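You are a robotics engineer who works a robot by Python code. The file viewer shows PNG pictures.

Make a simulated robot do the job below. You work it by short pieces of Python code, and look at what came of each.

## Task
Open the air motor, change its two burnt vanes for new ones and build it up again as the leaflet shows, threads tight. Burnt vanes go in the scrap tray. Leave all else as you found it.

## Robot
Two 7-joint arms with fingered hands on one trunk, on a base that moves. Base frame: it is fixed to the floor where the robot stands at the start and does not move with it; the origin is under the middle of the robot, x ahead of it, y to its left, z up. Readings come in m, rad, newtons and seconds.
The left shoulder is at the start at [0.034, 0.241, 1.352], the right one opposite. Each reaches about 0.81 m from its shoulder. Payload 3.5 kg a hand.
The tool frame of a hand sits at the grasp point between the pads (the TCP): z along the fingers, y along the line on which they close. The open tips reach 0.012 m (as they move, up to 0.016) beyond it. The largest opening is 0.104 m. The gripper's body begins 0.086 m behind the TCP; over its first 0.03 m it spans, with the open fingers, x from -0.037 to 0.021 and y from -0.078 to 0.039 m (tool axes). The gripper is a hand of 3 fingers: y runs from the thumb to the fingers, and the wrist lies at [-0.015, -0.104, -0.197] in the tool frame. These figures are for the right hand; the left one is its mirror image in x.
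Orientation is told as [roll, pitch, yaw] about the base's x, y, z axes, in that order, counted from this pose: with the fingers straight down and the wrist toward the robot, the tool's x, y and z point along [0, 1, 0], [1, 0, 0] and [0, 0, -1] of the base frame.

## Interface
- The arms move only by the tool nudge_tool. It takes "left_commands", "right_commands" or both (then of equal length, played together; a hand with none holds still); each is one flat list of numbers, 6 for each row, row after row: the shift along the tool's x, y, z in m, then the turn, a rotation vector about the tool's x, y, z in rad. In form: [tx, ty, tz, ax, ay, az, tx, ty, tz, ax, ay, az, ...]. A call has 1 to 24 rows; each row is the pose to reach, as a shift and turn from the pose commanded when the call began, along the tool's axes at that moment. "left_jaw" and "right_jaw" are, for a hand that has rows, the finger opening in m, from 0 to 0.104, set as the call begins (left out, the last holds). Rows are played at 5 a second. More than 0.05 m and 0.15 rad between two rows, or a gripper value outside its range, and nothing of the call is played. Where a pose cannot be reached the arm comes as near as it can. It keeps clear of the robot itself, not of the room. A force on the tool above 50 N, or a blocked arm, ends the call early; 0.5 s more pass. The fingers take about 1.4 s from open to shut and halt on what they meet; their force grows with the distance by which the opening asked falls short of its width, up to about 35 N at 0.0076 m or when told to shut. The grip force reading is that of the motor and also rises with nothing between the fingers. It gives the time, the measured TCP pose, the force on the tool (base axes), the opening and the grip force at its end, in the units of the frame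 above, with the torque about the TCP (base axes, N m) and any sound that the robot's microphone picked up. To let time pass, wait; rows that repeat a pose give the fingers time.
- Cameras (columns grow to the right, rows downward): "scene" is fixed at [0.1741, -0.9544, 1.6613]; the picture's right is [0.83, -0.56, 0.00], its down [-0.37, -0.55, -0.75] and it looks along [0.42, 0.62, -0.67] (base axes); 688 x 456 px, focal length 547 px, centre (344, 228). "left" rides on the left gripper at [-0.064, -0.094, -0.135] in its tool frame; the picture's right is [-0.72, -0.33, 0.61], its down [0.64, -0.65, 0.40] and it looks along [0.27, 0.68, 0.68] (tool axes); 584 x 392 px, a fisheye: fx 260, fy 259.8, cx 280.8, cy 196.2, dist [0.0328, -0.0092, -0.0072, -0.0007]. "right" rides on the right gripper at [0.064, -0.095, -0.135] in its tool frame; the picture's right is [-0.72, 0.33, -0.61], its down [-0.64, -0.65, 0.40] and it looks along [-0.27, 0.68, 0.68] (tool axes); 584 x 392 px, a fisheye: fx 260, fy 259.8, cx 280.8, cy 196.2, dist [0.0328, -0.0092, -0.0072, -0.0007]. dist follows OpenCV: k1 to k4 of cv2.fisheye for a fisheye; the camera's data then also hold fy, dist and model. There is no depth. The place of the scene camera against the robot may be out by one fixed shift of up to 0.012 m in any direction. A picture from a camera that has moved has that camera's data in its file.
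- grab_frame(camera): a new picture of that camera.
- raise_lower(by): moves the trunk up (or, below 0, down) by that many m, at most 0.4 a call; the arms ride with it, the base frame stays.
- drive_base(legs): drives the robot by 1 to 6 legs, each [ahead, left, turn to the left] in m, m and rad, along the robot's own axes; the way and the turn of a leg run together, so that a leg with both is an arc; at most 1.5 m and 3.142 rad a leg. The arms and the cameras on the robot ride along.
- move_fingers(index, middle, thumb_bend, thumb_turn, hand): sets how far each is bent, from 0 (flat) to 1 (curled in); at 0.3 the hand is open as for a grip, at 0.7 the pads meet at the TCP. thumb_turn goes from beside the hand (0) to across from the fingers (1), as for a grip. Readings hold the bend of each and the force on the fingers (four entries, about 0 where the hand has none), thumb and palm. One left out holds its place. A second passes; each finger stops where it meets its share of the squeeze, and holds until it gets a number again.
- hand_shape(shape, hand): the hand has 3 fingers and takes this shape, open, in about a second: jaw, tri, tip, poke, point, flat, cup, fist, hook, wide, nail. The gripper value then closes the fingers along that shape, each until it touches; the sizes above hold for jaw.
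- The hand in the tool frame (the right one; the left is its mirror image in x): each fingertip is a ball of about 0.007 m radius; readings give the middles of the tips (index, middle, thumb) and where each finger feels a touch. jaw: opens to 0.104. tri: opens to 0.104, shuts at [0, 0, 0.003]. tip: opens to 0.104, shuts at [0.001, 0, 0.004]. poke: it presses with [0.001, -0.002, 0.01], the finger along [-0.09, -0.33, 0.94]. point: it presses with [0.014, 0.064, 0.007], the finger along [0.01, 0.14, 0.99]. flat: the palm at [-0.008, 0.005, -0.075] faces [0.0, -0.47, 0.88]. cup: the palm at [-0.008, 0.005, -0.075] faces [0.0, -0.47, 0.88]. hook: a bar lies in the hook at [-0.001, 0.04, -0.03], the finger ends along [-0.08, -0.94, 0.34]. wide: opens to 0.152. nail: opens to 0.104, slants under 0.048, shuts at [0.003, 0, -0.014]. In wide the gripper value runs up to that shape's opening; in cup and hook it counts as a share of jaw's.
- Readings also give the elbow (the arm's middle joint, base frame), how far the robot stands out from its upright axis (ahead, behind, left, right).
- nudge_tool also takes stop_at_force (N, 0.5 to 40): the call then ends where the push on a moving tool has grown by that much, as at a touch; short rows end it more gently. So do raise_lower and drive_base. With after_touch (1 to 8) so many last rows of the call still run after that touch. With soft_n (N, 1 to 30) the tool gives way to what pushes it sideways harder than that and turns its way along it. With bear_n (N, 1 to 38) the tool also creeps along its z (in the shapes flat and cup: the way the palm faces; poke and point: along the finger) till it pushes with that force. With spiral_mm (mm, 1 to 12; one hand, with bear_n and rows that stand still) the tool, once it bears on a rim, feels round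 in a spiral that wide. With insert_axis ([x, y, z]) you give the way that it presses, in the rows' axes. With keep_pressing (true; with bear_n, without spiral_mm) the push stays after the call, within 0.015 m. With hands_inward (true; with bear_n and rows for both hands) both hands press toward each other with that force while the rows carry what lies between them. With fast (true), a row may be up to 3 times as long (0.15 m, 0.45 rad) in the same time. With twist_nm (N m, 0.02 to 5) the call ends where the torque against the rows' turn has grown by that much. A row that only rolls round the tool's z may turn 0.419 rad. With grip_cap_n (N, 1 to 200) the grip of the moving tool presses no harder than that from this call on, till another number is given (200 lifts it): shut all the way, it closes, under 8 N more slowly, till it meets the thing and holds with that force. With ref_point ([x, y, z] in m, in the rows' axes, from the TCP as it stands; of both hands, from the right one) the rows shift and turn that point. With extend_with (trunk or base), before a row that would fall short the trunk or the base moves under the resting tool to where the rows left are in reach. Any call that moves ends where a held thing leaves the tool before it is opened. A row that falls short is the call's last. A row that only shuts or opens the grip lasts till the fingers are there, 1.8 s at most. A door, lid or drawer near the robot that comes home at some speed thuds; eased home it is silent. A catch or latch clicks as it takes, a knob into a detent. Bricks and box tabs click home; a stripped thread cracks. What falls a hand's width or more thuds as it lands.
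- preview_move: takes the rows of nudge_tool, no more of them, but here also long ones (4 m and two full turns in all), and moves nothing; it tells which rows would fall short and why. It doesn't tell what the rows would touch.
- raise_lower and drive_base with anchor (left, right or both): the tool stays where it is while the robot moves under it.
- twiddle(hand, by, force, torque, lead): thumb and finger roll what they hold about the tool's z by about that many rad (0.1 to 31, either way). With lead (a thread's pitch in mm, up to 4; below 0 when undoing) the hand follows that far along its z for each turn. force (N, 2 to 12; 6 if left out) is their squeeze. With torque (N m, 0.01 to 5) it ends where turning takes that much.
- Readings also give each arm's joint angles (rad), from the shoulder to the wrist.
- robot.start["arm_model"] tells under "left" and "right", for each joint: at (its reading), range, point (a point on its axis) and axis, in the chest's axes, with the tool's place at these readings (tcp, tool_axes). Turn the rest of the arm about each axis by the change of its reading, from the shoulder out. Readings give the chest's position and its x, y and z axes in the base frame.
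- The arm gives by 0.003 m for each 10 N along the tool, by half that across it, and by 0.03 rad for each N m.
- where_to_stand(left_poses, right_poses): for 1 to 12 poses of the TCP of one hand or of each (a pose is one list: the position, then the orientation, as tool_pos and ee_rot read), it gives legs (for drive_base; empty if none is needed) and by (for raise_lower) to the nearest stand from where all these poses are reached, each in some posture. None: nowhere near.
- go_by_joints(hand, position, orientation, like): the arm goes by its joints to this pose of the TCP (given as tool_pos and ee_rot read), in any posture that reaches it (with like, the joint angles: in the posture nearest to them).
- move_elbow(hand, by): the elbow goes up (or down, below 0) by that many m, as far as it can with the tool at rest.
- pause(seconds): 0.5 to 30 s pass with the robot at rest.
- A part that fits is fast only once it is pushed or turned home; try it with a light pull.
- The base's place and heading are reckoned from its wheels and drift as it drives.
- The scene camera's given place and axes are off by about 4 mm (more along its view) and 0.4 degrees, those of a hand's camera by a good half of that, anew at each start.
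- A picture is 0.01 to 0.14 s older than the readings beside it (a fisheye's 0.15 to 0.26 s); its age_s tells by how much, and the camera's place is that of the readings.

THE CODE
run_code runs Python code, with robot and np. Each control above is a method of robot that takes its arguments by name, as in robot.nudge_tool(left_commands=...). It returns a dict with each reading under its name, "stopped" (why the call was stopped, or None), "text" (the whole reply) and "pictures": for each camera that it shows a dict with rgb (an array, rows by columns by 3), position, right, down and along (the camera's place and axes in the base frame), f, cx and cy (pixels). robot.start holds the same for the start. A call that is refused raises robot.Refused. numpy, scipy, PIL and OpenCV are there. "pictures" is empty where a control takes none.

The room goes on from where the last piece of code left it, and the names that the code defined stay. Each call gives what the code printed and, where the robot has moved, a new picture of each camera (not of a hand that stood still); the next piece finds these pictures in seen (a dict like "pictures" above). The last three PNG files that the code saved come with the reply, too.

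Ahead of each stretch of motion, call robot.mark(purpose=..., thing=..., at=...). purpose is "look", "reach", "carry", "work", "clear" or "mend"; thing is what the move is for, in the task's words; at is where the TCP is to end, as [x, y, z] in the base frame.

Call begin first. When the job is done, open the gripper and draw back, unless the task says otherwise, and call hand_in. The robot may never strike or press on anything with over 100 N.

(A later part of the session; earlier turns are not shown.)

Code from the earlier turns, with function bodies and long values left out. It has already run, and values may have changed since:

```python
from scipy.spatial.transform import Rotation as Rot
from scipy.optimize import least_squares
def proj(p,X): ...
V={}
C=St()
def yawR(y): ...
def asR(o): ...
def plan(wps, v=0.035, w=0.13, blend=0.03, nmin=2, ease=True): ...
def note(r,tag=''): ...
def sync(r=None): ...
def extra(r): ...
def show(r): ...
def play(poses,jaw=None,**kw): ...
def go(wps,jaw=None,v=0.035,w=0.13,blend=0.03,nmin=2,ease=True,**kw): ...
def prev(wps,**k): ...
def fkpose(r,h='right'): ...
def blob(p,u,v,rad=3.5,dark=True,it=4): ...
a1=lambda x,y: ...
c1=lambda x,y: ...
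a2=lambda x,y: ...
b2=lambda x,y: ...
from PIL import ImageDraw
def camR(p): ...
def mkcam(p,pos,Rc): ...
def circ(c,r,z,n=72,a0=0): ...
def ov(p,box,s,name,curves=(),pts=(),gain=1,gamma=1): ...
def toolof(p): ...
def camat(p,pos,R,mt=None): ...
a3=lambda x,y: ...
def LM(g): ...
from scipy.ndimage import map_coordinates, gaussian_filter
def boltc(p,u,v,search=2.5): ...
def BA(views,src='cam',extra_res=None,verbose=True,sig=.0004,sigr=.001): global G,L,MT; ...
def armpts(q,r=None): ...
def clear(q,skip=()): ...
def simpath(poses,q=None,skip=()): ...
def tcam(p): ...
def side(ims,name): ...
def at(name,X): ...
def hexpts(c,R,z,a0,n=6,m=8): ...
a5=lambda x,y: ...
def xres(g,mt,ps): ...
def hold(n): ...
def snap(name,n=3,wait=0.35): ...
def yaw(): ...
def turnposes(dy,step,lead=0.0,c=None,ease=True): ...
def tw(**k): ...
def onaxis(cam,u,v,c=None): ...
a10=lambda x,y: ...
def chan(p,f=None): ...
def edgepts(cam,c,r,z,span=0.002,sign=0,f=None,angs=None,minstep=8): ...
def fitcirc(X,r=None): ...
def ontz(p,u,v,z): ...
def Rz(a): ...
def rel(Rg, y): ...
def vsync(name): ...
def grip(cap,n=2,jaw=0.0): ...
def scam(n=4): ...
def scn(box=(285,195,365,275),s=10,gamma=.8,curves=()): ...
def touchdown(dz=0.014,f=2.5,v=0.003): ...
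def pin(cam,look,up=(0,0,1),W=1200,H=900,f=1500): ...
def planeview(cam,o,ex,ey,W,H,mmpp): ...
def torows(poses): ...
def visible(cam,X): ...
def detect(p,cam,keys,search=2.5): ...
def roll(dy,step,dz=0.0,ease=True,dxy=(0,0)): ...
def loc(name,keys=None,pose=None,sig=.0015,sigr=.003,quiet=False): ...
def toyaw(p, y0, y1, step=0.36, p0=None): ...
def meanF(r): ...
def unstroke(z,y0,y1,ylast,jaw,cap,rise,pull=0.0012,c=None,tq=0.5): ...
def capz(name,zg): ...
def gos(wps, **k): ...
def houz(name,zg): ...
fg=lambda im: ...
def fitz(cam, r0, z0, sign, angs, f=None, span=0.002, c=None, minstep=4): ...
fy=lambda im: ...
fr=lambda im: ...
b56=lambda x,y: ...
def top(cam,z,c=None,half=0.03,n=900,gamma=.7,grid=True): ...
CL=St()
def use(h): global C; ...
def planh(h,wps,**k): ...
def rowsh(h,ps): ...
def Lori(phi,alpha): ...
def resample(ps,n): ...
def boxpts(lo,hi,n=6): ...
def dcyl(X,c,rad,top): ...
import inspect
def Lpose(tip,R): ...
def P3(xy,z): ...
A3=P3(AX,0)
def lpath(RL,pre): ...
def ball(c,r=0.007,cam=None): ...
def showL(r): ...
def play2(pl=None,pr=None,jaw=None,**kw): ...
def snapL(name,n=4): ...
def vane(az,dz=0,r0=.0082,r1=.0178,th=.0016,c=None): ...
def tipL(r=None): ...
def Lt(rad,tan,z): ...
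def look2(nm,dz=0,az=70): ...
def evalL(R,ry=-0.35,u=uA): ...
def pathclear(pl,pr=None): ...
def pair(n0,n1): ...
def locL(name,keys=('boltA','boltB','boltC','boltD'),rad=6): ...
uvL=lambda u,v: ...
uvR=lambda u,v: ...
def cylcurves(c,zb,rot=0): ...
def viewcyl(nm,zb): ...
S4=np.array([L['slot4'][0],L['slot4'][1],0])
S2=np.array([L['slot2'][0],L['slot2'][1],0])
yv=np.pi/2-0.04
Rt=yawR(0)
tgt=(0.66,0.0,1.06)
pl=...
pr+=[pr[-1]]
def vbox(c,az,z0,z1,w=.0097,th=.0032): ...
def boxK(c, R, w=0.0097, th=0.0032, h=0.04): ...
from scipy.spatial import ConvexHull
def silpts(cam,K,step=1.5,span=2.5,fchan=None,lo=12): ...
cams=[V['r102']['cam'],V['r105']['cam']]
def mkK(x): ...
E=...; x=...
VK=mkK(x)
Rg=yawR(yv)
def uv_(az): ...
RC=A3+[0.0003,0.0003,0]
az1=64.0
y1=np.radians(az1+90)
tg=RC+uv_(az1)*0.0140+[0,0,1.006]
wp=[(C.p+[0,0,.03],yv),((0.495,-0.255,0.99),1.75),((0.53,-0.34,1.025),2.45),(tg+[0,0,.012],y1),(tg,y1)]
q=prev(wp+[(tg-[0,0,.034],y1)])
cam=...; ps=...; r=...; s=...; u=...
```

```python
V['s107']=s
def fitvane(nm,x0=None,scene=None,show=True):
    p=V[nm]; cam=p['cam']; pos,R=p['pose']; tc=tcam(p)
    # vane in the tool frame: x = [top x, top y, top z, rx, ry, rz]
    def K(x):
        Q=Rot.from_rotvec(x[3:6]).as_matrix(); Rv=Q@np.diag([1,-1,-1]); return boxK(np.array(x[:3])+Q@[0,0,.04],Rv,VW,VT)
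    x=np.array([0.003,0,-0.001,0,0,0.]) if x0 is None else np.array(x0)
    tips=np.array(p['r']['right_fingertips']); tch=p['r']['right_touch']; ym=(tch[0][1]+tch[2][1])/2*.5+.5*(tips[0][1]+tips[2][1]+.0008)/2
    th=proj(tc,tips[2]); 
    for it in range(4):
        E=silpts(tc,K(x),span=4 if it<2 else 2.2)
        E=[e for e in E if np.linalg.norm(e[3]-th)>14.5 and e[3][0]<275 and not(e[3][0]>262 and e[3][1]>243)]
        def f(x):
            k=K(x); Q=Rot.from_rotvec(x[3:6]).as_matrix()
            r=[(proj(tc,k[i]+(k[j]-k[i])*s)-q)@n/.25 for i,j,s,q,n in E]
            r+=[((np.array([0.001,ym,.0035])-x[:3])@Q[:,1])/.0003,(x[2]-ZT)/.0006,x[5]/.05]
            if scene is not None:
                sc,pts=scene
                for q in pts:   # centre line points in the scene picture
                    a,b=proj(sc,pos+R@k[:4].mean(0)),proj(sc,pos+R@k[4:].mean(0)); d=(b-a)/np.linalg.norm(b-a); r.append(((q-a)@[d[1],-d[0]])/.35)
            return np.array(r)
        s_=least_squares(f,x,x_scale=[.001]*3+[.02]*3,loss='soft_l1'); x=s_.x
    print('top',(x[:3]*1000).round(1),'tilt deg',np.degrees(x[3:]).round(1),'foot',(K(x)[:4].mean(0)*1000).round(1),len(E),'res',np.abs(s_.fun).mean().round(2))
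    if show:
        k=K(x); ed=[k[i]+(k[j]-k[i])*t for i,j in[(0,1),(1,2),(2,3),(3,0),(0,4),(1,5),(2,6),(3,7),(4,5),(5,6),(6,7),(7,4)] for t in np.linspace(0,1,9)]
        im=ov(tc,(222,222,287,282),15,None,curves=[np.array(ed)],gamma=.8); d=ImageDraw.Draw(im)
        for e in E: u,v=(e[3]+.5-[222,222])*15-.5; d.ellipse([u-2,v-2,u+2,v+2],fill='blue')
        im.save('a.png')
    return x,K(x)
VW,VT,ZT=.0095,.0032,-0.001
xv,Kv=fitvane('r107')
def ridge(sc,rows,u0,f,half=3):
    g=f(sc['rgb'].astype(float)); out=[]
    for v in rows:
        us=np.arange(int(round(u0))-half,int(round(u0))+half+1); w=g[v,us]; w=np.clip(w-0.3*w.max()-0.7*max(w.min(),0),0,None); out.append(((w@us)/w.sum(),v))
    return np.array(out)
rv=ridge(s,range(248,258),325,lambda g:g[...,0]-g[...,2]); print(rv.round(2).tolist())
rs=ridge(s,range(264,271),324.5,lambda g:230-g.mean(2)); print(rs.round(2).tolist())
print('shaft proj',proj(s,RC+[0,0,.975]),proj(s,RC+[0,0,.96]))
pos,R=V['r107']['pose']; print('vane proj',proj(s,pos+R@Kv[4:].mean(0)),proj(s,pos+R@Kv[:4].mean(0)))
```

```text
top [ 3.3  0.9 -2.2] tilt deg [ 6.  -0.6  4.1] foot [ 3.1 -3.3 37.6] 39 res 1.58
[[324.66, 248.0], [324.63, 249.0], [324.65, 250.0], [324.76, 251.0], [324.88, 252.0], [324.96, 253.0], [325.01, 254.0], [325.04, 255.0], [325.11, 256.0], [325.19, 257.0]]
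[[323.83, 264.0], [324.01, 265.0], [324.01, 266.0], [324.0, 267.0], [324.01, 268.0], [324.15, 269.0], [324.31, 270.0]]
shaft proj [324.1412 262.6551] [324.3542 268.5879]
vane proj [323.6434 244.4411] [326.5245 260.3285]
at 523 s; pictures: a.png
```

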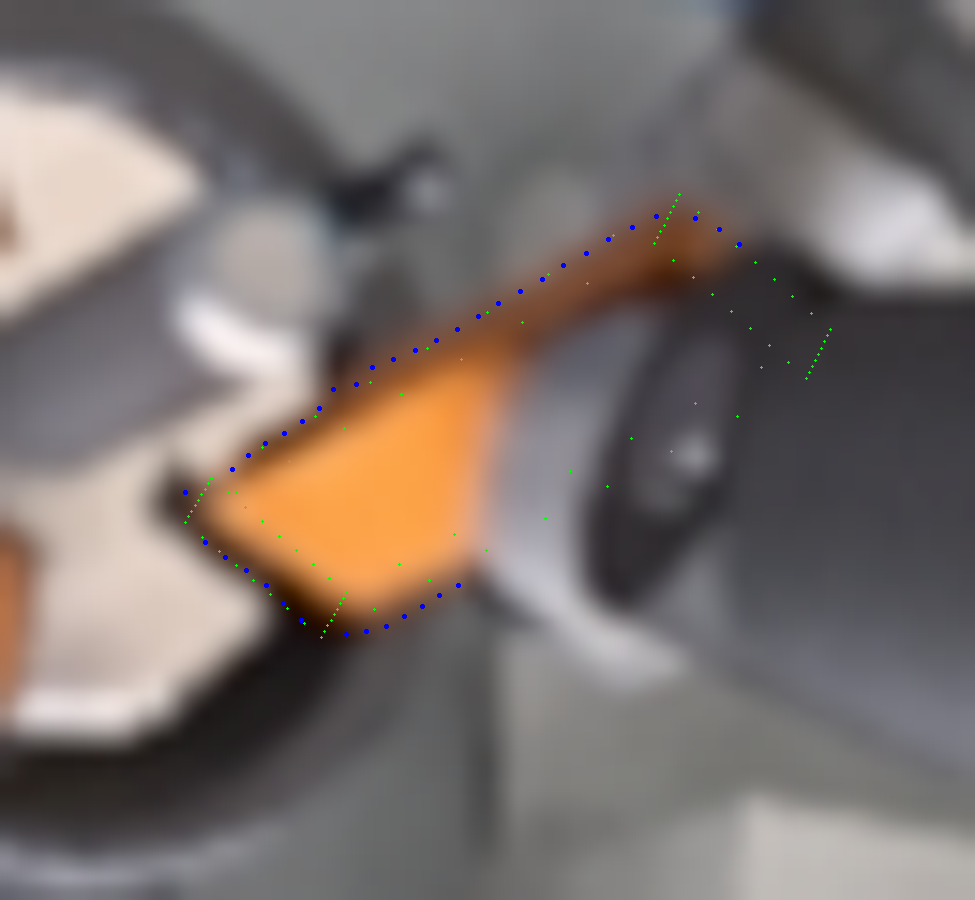

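```python
_sil=silpts
def silpts(cam,K,step=1.5,span=2.5,fchan=None,lo=12): return _sil(cam,K,step,span,lambda g:g[...,0]-g[...,2],lo)
xv,Kv=fitvane('r107'); xv,Kv=fitvane('r107',scene=(s,rv[1::2]+[0.26,0]))
pos,R=V['r107']['pose']; foot=pos+R@Kv[:4].mean(0); print('foot',foot,(foot-RC)@uv_(64),(foot-RC)@uv_(154))
# slot centre lines on the rotor top, from the views without the vane
def slotfit(cam,az,rr=(0.010,0.016),c=None):
    c=RC if c is None else c; g=cam['rgb'].astype(float).mean(2); u,t=uv_(az),uv_(az+90); out=[]
    ts=np.linspace(-.004,.004,41)
    for r_ in np.linspace(*rr,7):
        uv=proj(cam,c+u*r_+ts[:,None]*t+[0,0,.957]); pr=map_coordinates(g,[uv[:,1],uv[:,0]],order=3)
        i=pr.argmin(); a=(pr[:6].mean()+pr.min())/2; b=(pr[-6:].mean()+pr.min())/2
        l=np.interp(-a,-pr[:i+1],ts[:i+1]); h=np.interp(b,pr[i:],ts[i:]); out.append((r_,(l+h)/2,h-l))
    o=np.array(out); k=np.polyfit(o[:,0]-.013,o[:,1],1); return round(k[1]*1000,2),round(np.degrees(k[0]),1),round(o[:,2].mean()*1000,2)
for nm in('r97','r102','r103','r104'): print(nm,slotfit(V[nm]['cam'],64),slotfit(V[nm]['cam'],280,(0.010,0.015)))
print('r107',slotfit(V['r107']['cam'],280))
```

```text
top [ 3.4  1.6 -1.9] tilt deg [ 4.3 -3.1 -3.4] foot [ 1.2 -1.4 38. ] 35 res 1.27
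top [ 4.1  0.5 -3.5] tilt deg [ 4.1 -3.2 -5.5] foot [ 1.8 -2.2 36.4] 35 res 1.21
foot [ 0.5434 -0.3749  0.97  ] 0.012696488395942222 -0.004444192313495593
r97 (np.float64(0.52), np.float64(0.4), np.float64(3.68)) (np.float64(-0.51), np.float64(0.2), np.float64(3.87))
r102 (np.float64(-0.36), np.float64(0.2), np.float64(3.72)) (np.float64(-0.25), np.float64(-5.1), np.float64(3.73))
r103 (np.float64(-0.08), np.float64(0.2), np.float64(3.43)) (np.float64(-0.19), np.float64(3.0), np.float64(3.52))
r104 (np.float64(-0.07), np.float64(-2.3), np.float64(3.43)) (np.float64(-0.21), np.float64(1.9), np.float64(3.39))
r107 (np.float64(-0.47), np.float64(0.0), np.float64(3.81))
at 523 s; pictures: a.png
```

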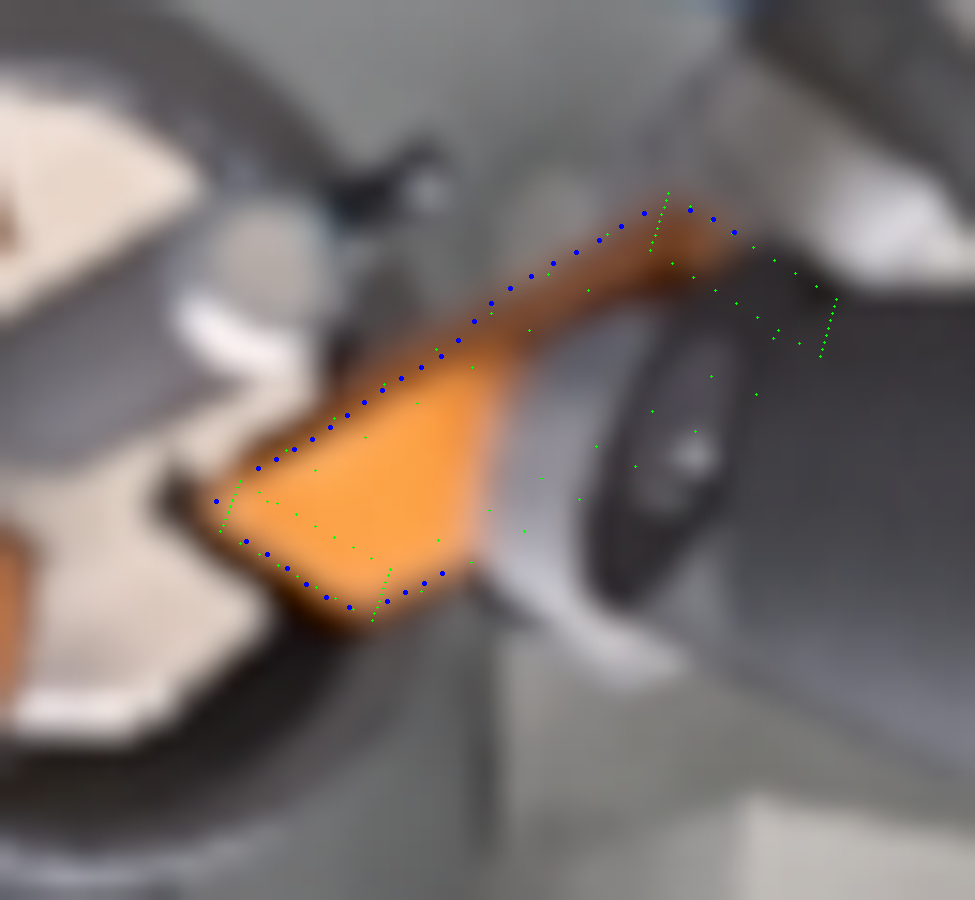

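```python
def edgeat(cam,A,B,ss,sign,f,span=2.0):
    g=f(cam['rgb'].astype(float)); a,b=proj(cam,A),proj(cam,B); d=(b-a)/np.linalg.norm(b-a); n=np.array([d[1],-d[0]]); out=[]
    for s in ss:
        q=proj(cam,A+(B-A)*s); t=np.linspace(-span,span,41); P=q+t[:,None]*n; pr=map_coordinates(g,[P[:,1],P[:,0]],order=3); gr=np.gradient(pr)*sign; k=gr.argmax()
        if 1<k<39 and gr[k]>.5:
            lo=k
            while lo>0 and gr[lo-1]>.5*gr[k]: lo-=1
            hi=k
            while hi<40 and gr[hi+1]>.5*gr[k]: hi+=1
            w=gr[lo:hi+1]-.5*gr[k]; out.append((s,q+n*(w@t[lo:hi+1]/w.sum()),n))
    return out
fRB=lambda g:g[...,0]-g[...,2]; fR=lambda g:(g[...,0]/255)**2.2*255
def vK(x):
    Q=Rot.from_rotvec(x[3:6]).as_matrix(); return boxK(np.array(x[:3])+Q@[0,0,.04],Q@np.diag([1,-1,-1]),VW,VT)
def fitvane2(nm,x0,scene=None,zt=-.0005,sel=(0,1,2,3,4),fn='a.png'):
    p=V[nm]; pos,R=p['pose']; tc=tcam(p); x=np.array(x0,float)
    # corners: 0 = +x,thumb side; 1 = +x,finger side; 3 = -x,thumb side; +4 = top
    ED=[(0,4,np.linspace(.08,.5,8),-1,fRB),(1,5,np.linspace(.55,.92,8),-1,fRB),(0,3,np.linspace(.15,.85,6),1,fRB),(3,7,np.linspace(.04,.18,4),1,fRB),(5,6,np.linspace(.12,.3,2),-1,fRB)]
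    ED=[ED[i] for i in sel]
    for it in range(3):
        k=vK(x); E=[(i,j,*e) for i,j,ss,sg,f in ED for e in edgeat(tc,k[i],k[j],ss,sg*(-1 if (i,j)==(0,3) else 1)*(1 if (i,j)!=(3,7) else 1),f)]
        def f(x):
            k=vK(x); Q=Rot.from_rotvec(x[3:6]).as_matrix()
            r=[(proj(tc,k[i]+(k[j]-k[i])*s)-q)@n/.3 for i,j,s,q,n in E]
            r+=[((np.array([0.001,0,.0035])-x[:3])@Q[:,1])/.0003,(x[2]-zt)/.0006,x[5]/.04]
            if scene is not None:
                sc,pts=scene
                for q in pts:
                    a,b=proj(sc,pos+R@k[:4].mean(0)),proj(sc,pos+R@k[4:].mean(0)); d=(b-a)/np.linalg.norm(b-a); r.append(((q-a)@[d[1],-d[0]])/.3)
            return np.array(r)
        s_=least_squares(f,x,x_scale=[.001]*3+[.02]*3,loss='soft_l1'); x=s_.x
    k=vK(x); print('top',(x[:3]*1000).round(1),'tilt',np.degrees(x[3:]).round(1),'foot',(k[:4].mean(0)*1000).round(1),[sum(e[:2]==d[:2] for e in E) for d in ED],'res',s_.fun.round(1)[-8:],np.abs(s_.fun).mean().round(2))
    ed=[k[i]+(k[j]-k[i])*t for i,j in[(0,1),(1,2),(2,3),(3,0),(0,4),(1,5),(3,7),(4,5),(5,6),(6,7),(7,4)] for t in np.linspace(0,1,9)]
    im=ov(tc,(222,222,287,282),15,None,curves=[np.array(ed)],gamma=.8); d=ImageDraw.Draw(im)
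    for e in E: u,v=(e[3]+.5-[222,222])*15-.5; d.ellipse([u-2,v-2,u+2,v+2],fill='blue')
    im.save(fn); return x,k
VW=.0097
x0=[.0034,0,-.001,.04,-.02,0]; tc=tcam(V['r107']); k=vK(np.array(x0)); print(((proj(tc,k)+.5-222)*15).round(0).tolist())
for i,j in[(0,4),(1,5),(0,3),(3,7),(5,6)]:
    a,b=proj(tc,k[i]),proj(tc,k[j]); d=(b-a)/np.linalg.norm(b-a); print(i,j,np.array([d[1],-d[0]]).round(2))
```

```text
[[190.0, 514.0], [215.0, 467.0], [358.0, 572.0], [334.0, 619.0], [627.0, 272.0], [651.0, 219.0], [811.0, 344.0], [789.0, 398.0]]
0 4 [-0.48 -0.87]
1 5 [-0.49 -0.87]
0 3 [ 0.59 -0.81]
3 7 [-0.44 -0.9 ]
5 6 [ 0.62 -0.79]
at 523 s; pictures: none, as the robot has not moved
```

```python
src=inspect.getsource(fitvane2).replace("sg*(-1 if (i,j)==(0,3) else 1)*(1 if (i,j)!=(3,7) else 1)","sg"); exec(src)
xv,Kv=fitvane2('r107',x0); 
pos,R=V['r107']['pose']; foot=pos+R@Kv[:4].mean(0); print('foot',foot,(foot-RC)@uv_(64),(foot-RC)@uv_(154))
xv,Kv=fitvane2('r107',x0,scene=(s,rv[1::2]+[0.26,0]))
foot=pos+R@Kv[:4].mean(0); print('foot',foot,(foot-RC)@uv_(64),(foot-RC)@uv_(154))
```

```text
top [ 3.6  0.7 -2.2] tilt [ 3.1 -1.7  4.5] foot [ 2.5 -1.6 37.7] [8, 8, 6, 4, 2] res [ 0.8  1.   1.1  0.4 -1.2 -0.5 -2.9  2. ] 0.79
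foot [ 0.5424 -0.3753  0.9687] 0.011962890704162319 -0.0037583809862950053
top [ 3.8  0.2 -3. ] tilt [ 3.2 -1.5  3.2] foot [ 2.9 -2.  36.9] [8, 7, 6, 4, 2] res [ 0.9 -4.2  1.4 -1.1 -0.8 -0.7 -0.2  0. ] 0.76
foot [ 0.5427 -0.3759  0.9695] 0.011565142409978127 -0.004235149686025359
at 523 s; pictures: a.png
```

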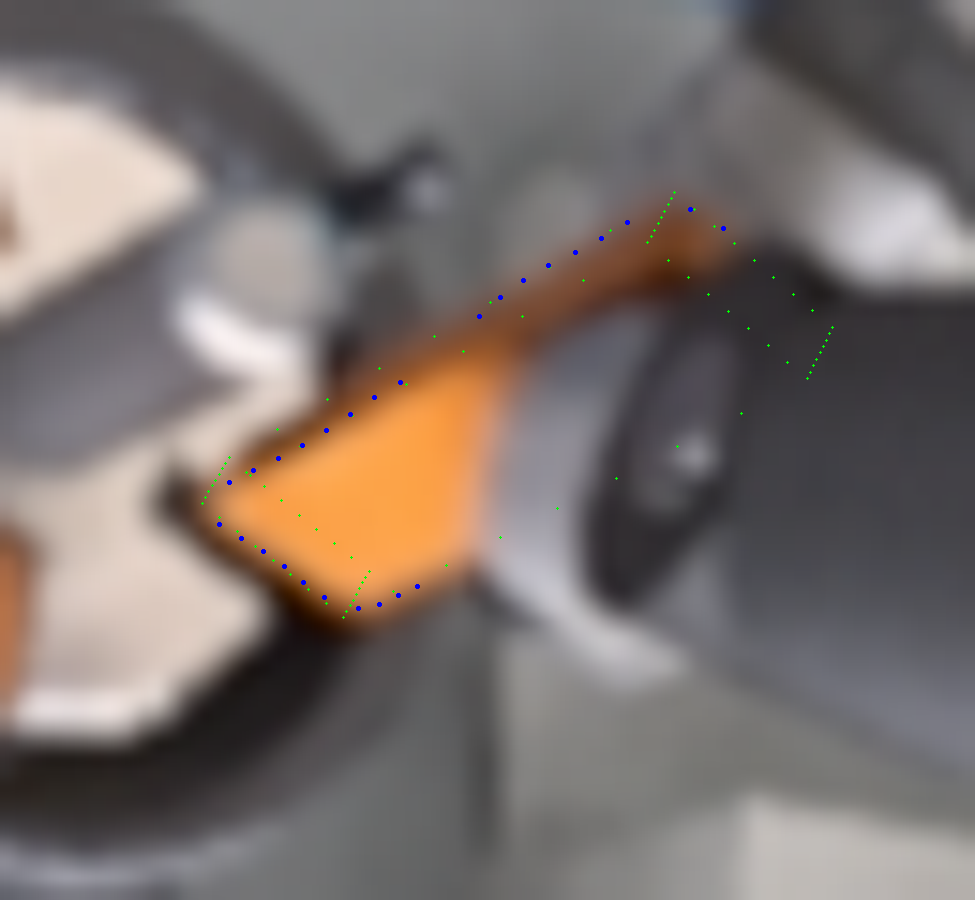

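```python
xv=np.array([.0037,.0003,-.0025,np.radians(3.1),np.radians(-1.6),np.radians(2.5)]); FOOT=vK(xv)[:4].mean(0); print(FOOT)
def vanepose(az,rad,tan,z,xv): 
    R=yawR(np.radians(az+90))@Rot.from_rotvec(xv[3:]).as_matrix().T
    return RC+uv_(az)*rad+uv_(az+90)*tan+[0,0,z]-R@vK(xv)[:4].mean(0),R
vsync('r107')
p,R=vanepose(64,.0143,-0.0001,.9592,xv)
ps=plan([(p,R)],v=.005,w=.03); r=play(ps+[ps[-1]]*2,stop_at_force=2)
def lookvane(nm,az,xv):
    snap(nm,n=6,wait=0); loc(nm); cam=V[nm]['cam']; pos,R=V[nm]['pose']; k=pos+vK(xv)@R.T; ft=k[:4].mean(0)
    print('foot rad/tan/z',((ft-RC)@uv_(az)*1000).round(2),((ft-RC)@uv_(az+90)*1000).round(2),ft[2].round(4))
    sl=[RC+uv_(az)*a+uv_(az+90)*b+[0,0,.957] for a in np.linspace(.008,.0175,10) for b in(-.0019,.0019)]
    ed=[k[i]+(k[j]-k[i])*t for i,j in[(0,1),(3,0),(0,4),(1,5),(3,7)] for t in np.linspace(0,1,9)]
    ov(cam,(215,222,285,285),14,'a.png',curves=[np.array(ed),np.array(sl)],gamma=.8); top(cam,.957).save('b.png')
    s=scam(8); V['s'+nm]=s; ov(s,(300,235,350,290),16,'c.png',curves=[k[:4].mean(0)+(k[4:].mean(0)-k[:4].mean(0))*np.linspace(0,1,12)[:,None],[RC+[0,0,z] for z in np.linspace(.957,.98,6)]],gamma=.7)
lookvane('r108',64,xv)
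```

```text
[ 0.0026 -0.0019  0.0374]
t 524.4 stop: None | pos [ 0.542  -0.3673  0.9968] rot [0.022, -0.054, 2.731] | F [0.1, -0.2, -0.1] T [0.0, 0.0, -0.02] | w 0.0 gf 7.2
   meas-cmd mm [0.2 1.  0.2] ff [7.0, 0.0, 0.1, 0.0, 7.1, 0.1] right joints allow a turn about the tool's z of: [4.712, -1.047]
r108 vis pos [ 0.5414 -0.3675  0.9958] eul [ 0.0218 -0.0539  2.7305] vis-cmd [-0.3  0.8 -0.8] vis-meas [-0.6 -0.2 -1. ] {'boltB': 0.1, 'boltC': 0.1, 'boltD': 0.0, 'hole1': 0.0}
foot rad/tan/z 15.06 0.53 0.9584
at 524 s; pictures: scene, right, a.png, b.png, c.png
```

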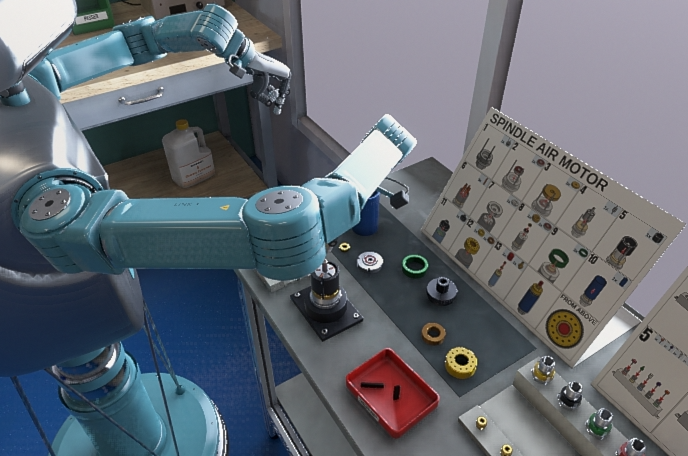

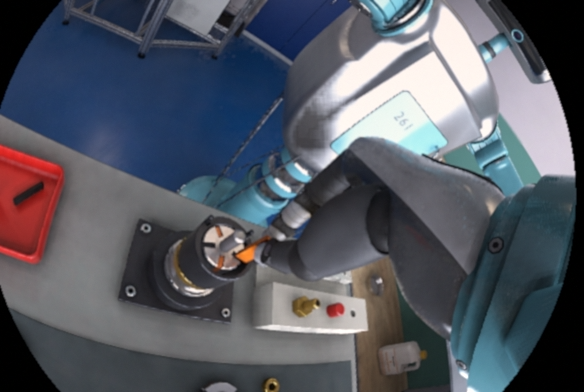

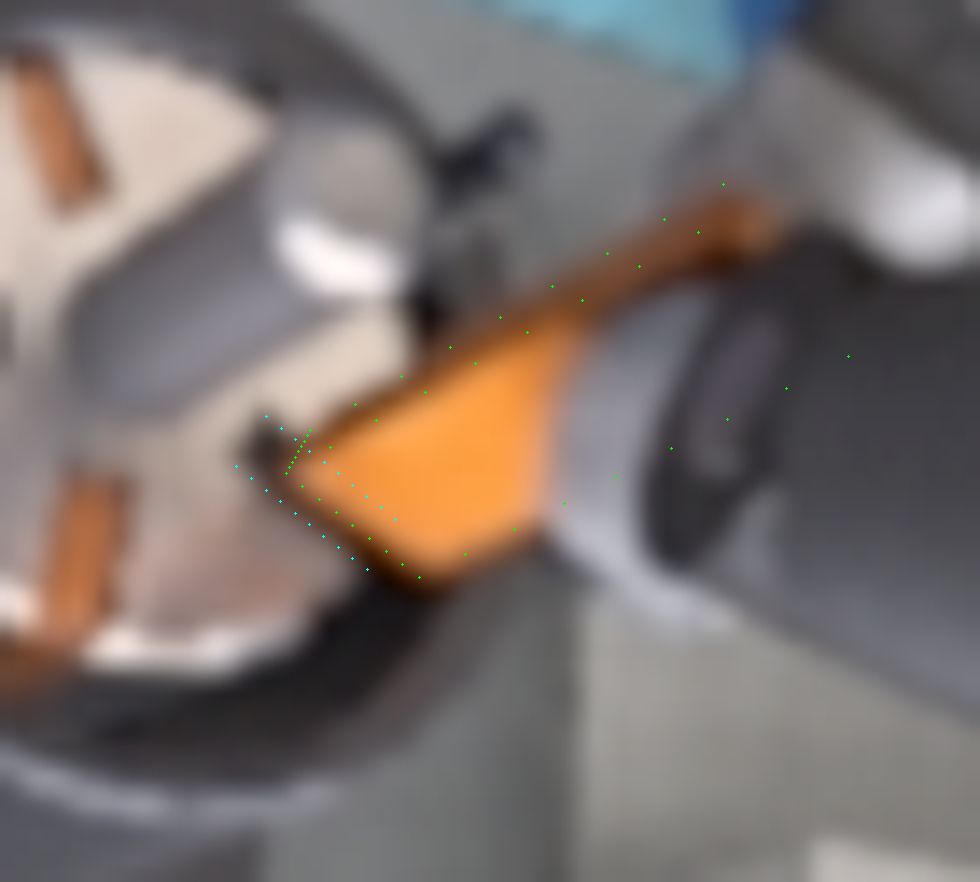

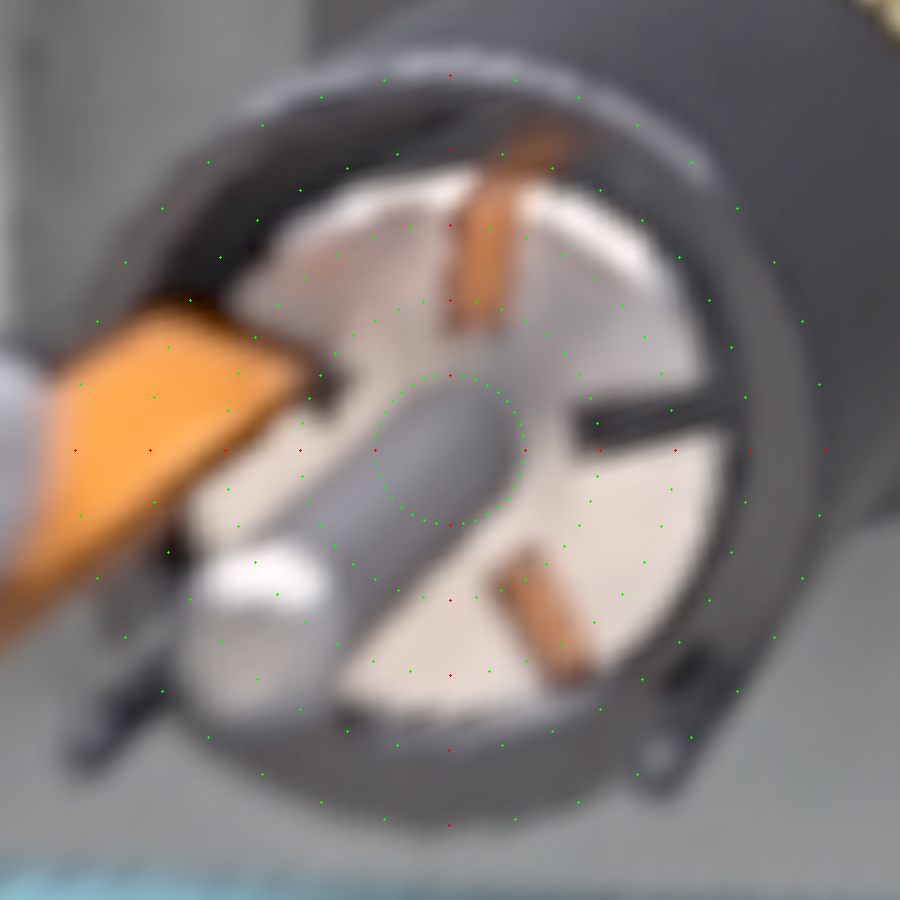

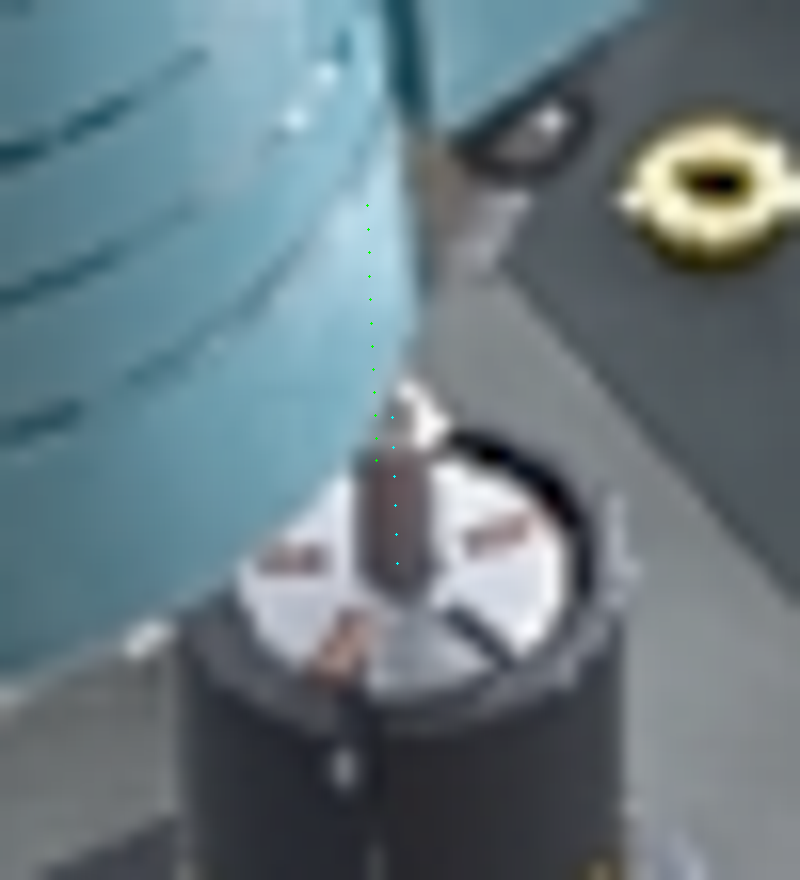

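```python
vsync('r108'); d=-uv_(64)*.0006-uv_(154)*.00045
ps=[(C.p+d*min(1,.6+i*.4)+[0,0,-z],C.R.copy()) for i,z in enumerate([.0003,.0008,.0015,.0025,.0035,.005,.006,.006])]
r=play(ps,stop_at_force=1.5); print(r.get('right_touch'),r['right_fingertips'],meanF(r))
lookvane('r109',64,xv)
```

```text
t 526.2 stop: None | pos [ 0.5415 -0.369   0.9912] rot [0.022, -0.054, 2.731] | F [-0.1, 0.5, 1.2] T [-0.03, 0.0, -0.03] | w 0.0 gf 7.0
   meas-cmd mm [-0.1 -0.7  1.4] ff [7.0, 0.0, 0.1, 0.0, 7.1, 0.0] right joints allow a turn about the tool's z of: [4.712, -1.047]
[[0.002, 0.003, 0.0041], None, [0.0011, -0.0016, 0.0049]] [[0.0017, 0.0068, 0.0042], [-0.009, -0.0033, -0.0588], [0.0007, -0.007, 0.0032]] [-0.1  0.5  1.2]
r109 vis pos [ 0.5413 -0.3679  0.9912] eul [ 0.0223 -0.0534  2.731 ] vis-cmd [-0.3  0.4  1.3] vis-meas [-0.2  1.1 -0. ] {'boltB': 0.1, 'boltC': 0.1, 'boltD': 0.1, 'hole1': 0.1}
foot rad/tan/z 14.65 0.44 0.9538
at 526 s; pictures: scene, right, a.png, b.png, c.png
```

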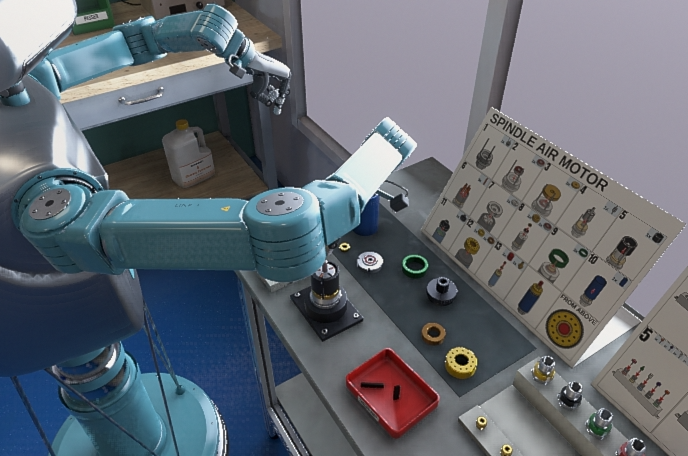

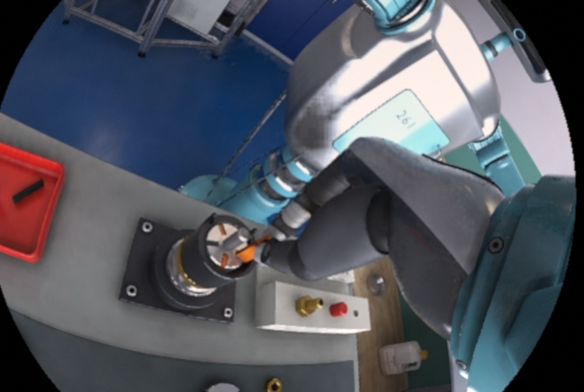

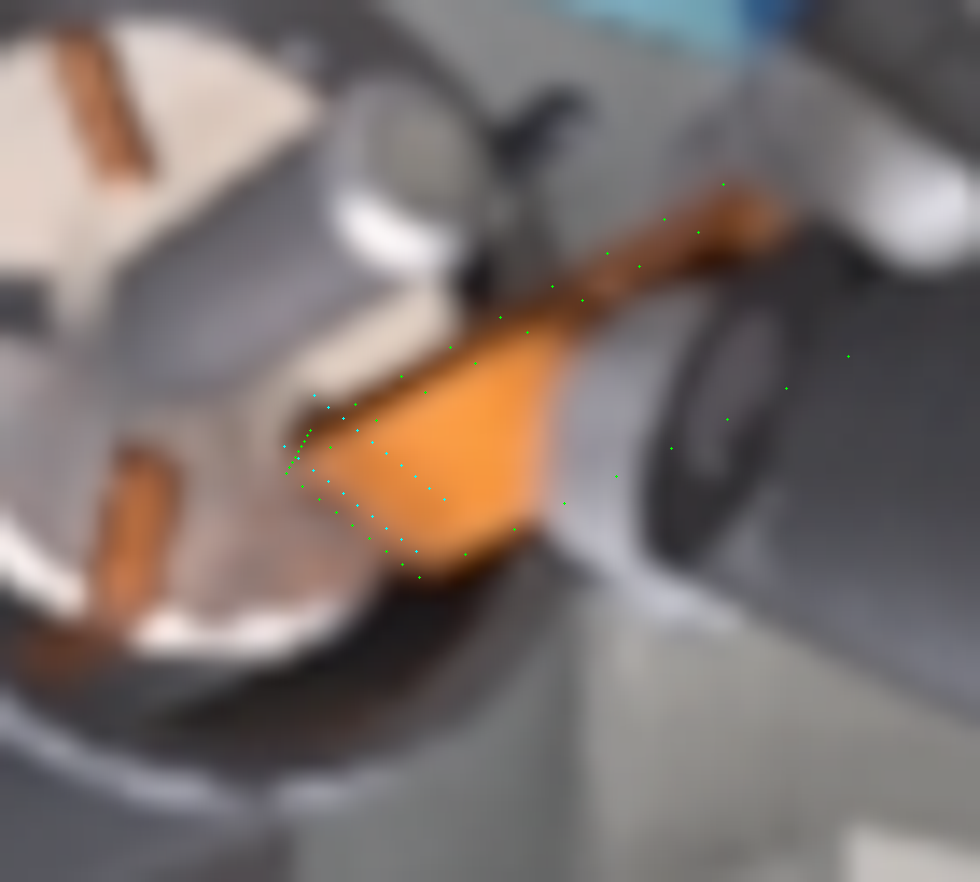

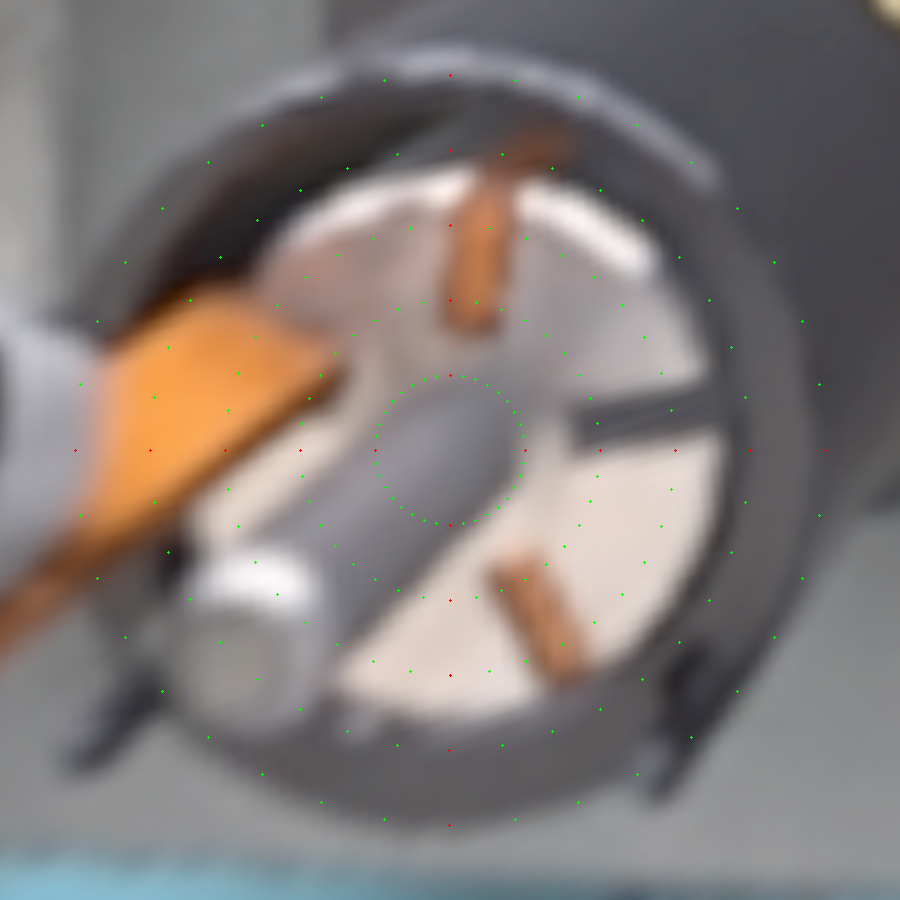

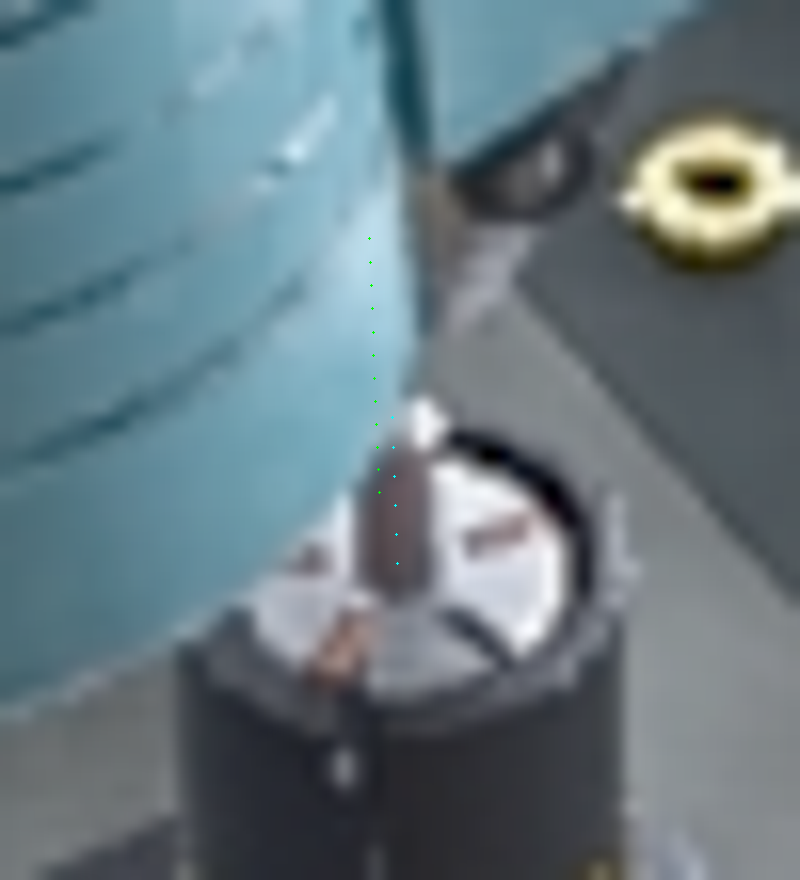

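```python
vsync('r109')
ps=plan([(C.p-uv_(64)*.0004-uv_(154)*.0003+[0,0,-.0165],None)],v=.004); r=play(ps,stop_at_force=2.5); print(r.get('right_touch'))
if not r['stopped']:
    robot.mark(purpose='clear',thing='first new vane',at=[float(x) for x in C.p+[0,0,.035]])
    ps=hold(4)+plan([(C.p+[0,0,.018],None),(C.p+[-0.002,0.012,.036],y1-0.1)],v=.012,blend=.008); ps+=[ps[-1]]
    r=play(ps,jaw=0.013); print(r.get('right_sound'),r.get('sound'))
snap('r110',wait=0); loc('r110'); top(V['r110']['cam'],.957).save('a.png')
```

```text
t 527.8 stop: None | pos [ 0.54   -0.3704  0.9749] rot [0.022, -0.054, 2.731] | F [0.3, 0.4, -0.1] T [0.01, 0.02, 0.01] | w 0.0 gf 6.9
   meas-cmd mm [-1.4 -2.   0.2] ff [7.3, 0.1, 0.0, 0.0, 7.2, 0.1] right joints allow a turn about the tool's z of: [4.712, -1.047]
[[0.0015, 0.0015, 0.0033], None, [0.0014, -0.0017, 0.0039]]
t 530.9 stop: None | pos [ 0.54   -0.3552  1.0097] rot [0.001, -0.006, 2.585] | F [-0.4, 0.4, -0.3] T [-0.02, 0.0, -0.01] | w 0.0112 gf 0.0
   meas-cmd mm [ 0.6  1.2 -1. ] ff [0.0, 0.0, 0.1, 0.1, 0.0, 0.0] right joints allow a turn about the tool's z of: [4.538, -1.396]
None None
r110 vis pos [ 0.5384 -0.3565  1.0088] eul [ 0.002  -0.0059  2.5919] vis-cmd [-1.  -0.1 -1.9] vis-meas [-1.6 -1.3 -0.9] {'boltB': 0.2, 'boltC': 0.0, 'boltD': 0.1, 'hole1': 0.1, 'slot5': 0.1}
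at 531 s; pictures: scene, right, a.png
```

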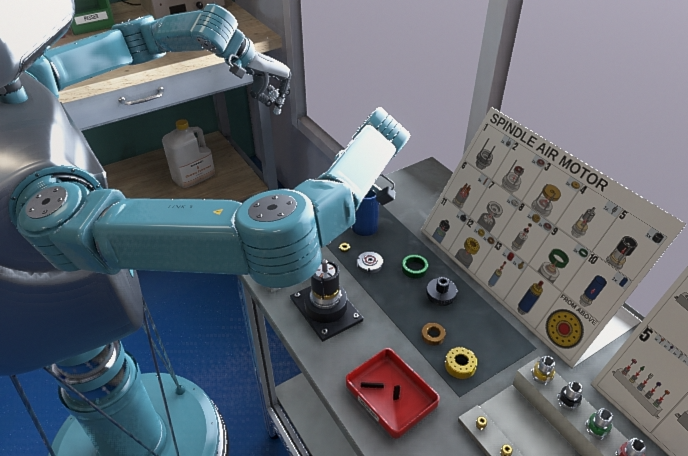

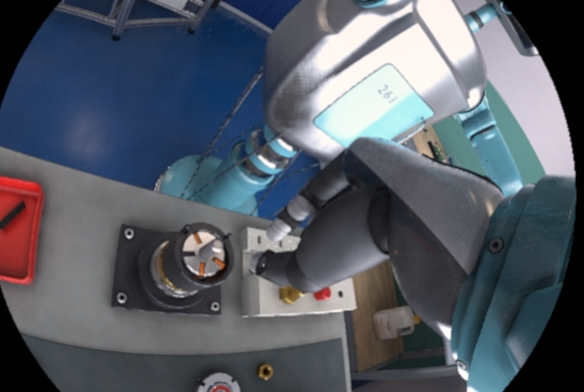

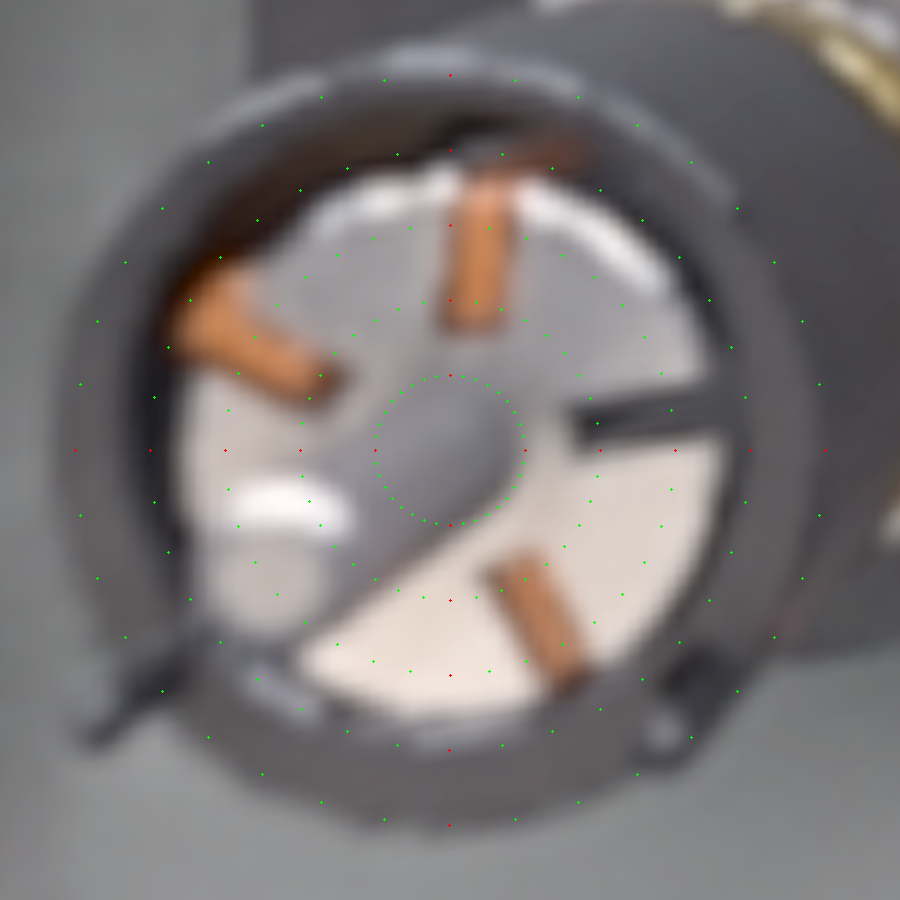

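```python
robot.mark(purpose='reach',thing='second new vane',at=[float(x) for x in S2+[0,0,.892]])
wp=[((0.515,-0.27,1.005),2.0),(S2+[0,0,.96],yv),(S2+[0,0,.912],yv)]
print(simpath(plan(wp+[(S2+[0,0,.891],yv)]))[1:]); q=prev(wp+[(S2+[0,0,.891],yv)])
if q['text'].startswith('every row'):
    ps=plan(wp,v=.03); r=play(ps+[ps[-1]]*2,jaw=0.018)
    snap('r111',wait=0); loc('r111'); cam=V['r111']['cam']
    u=proj(cam,S2+[0,0,.885]).round().astype(int); ov(cam,(u[0]-35,u[1]-30,u[0]+35,u[1]+30),14,'c.png',curves=[vbox(S2,-.04,.869,.894)],gamma=.8)
```

```text
(np.float64(1.1949132356326472e-05), (np.float64(0.068), 'motor', 13))
12 rows: every row is in reach
right fingertips at the last pose, as now bent (base frame): [[0.486, -0.148, 0.887], [0.494, -0.167, 0.939], [0.484, -0.177, 0.888]]
t 533.9 stop: None | pos [ 0.4845 -0.1625  0.9105] rot [0.001, -0.001, 1.537] | F [0.7, 0.0, -1.4] T [0.0, -0.04, -0.01] | w 0.0144 gf 0.0
   meas-cmd mm [-2.6 -1.  -1.5] ff [0.1, 0.0, 0.0, 0.0, 0.1, 0.0] right joints allow a turn about the tool's z of: [0.0, -3.142]
r111 vis pos [ 0.4843 -0.1624  0.9105] eul [ 0.001 -0.001  1.537] vis-cmd [-2.8 -0.9 -1.5] vis-meas [-0.2  0.1 -0. ] {'slot3': 0.0}
at 534 s; pictures: scene, right, c.png
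```

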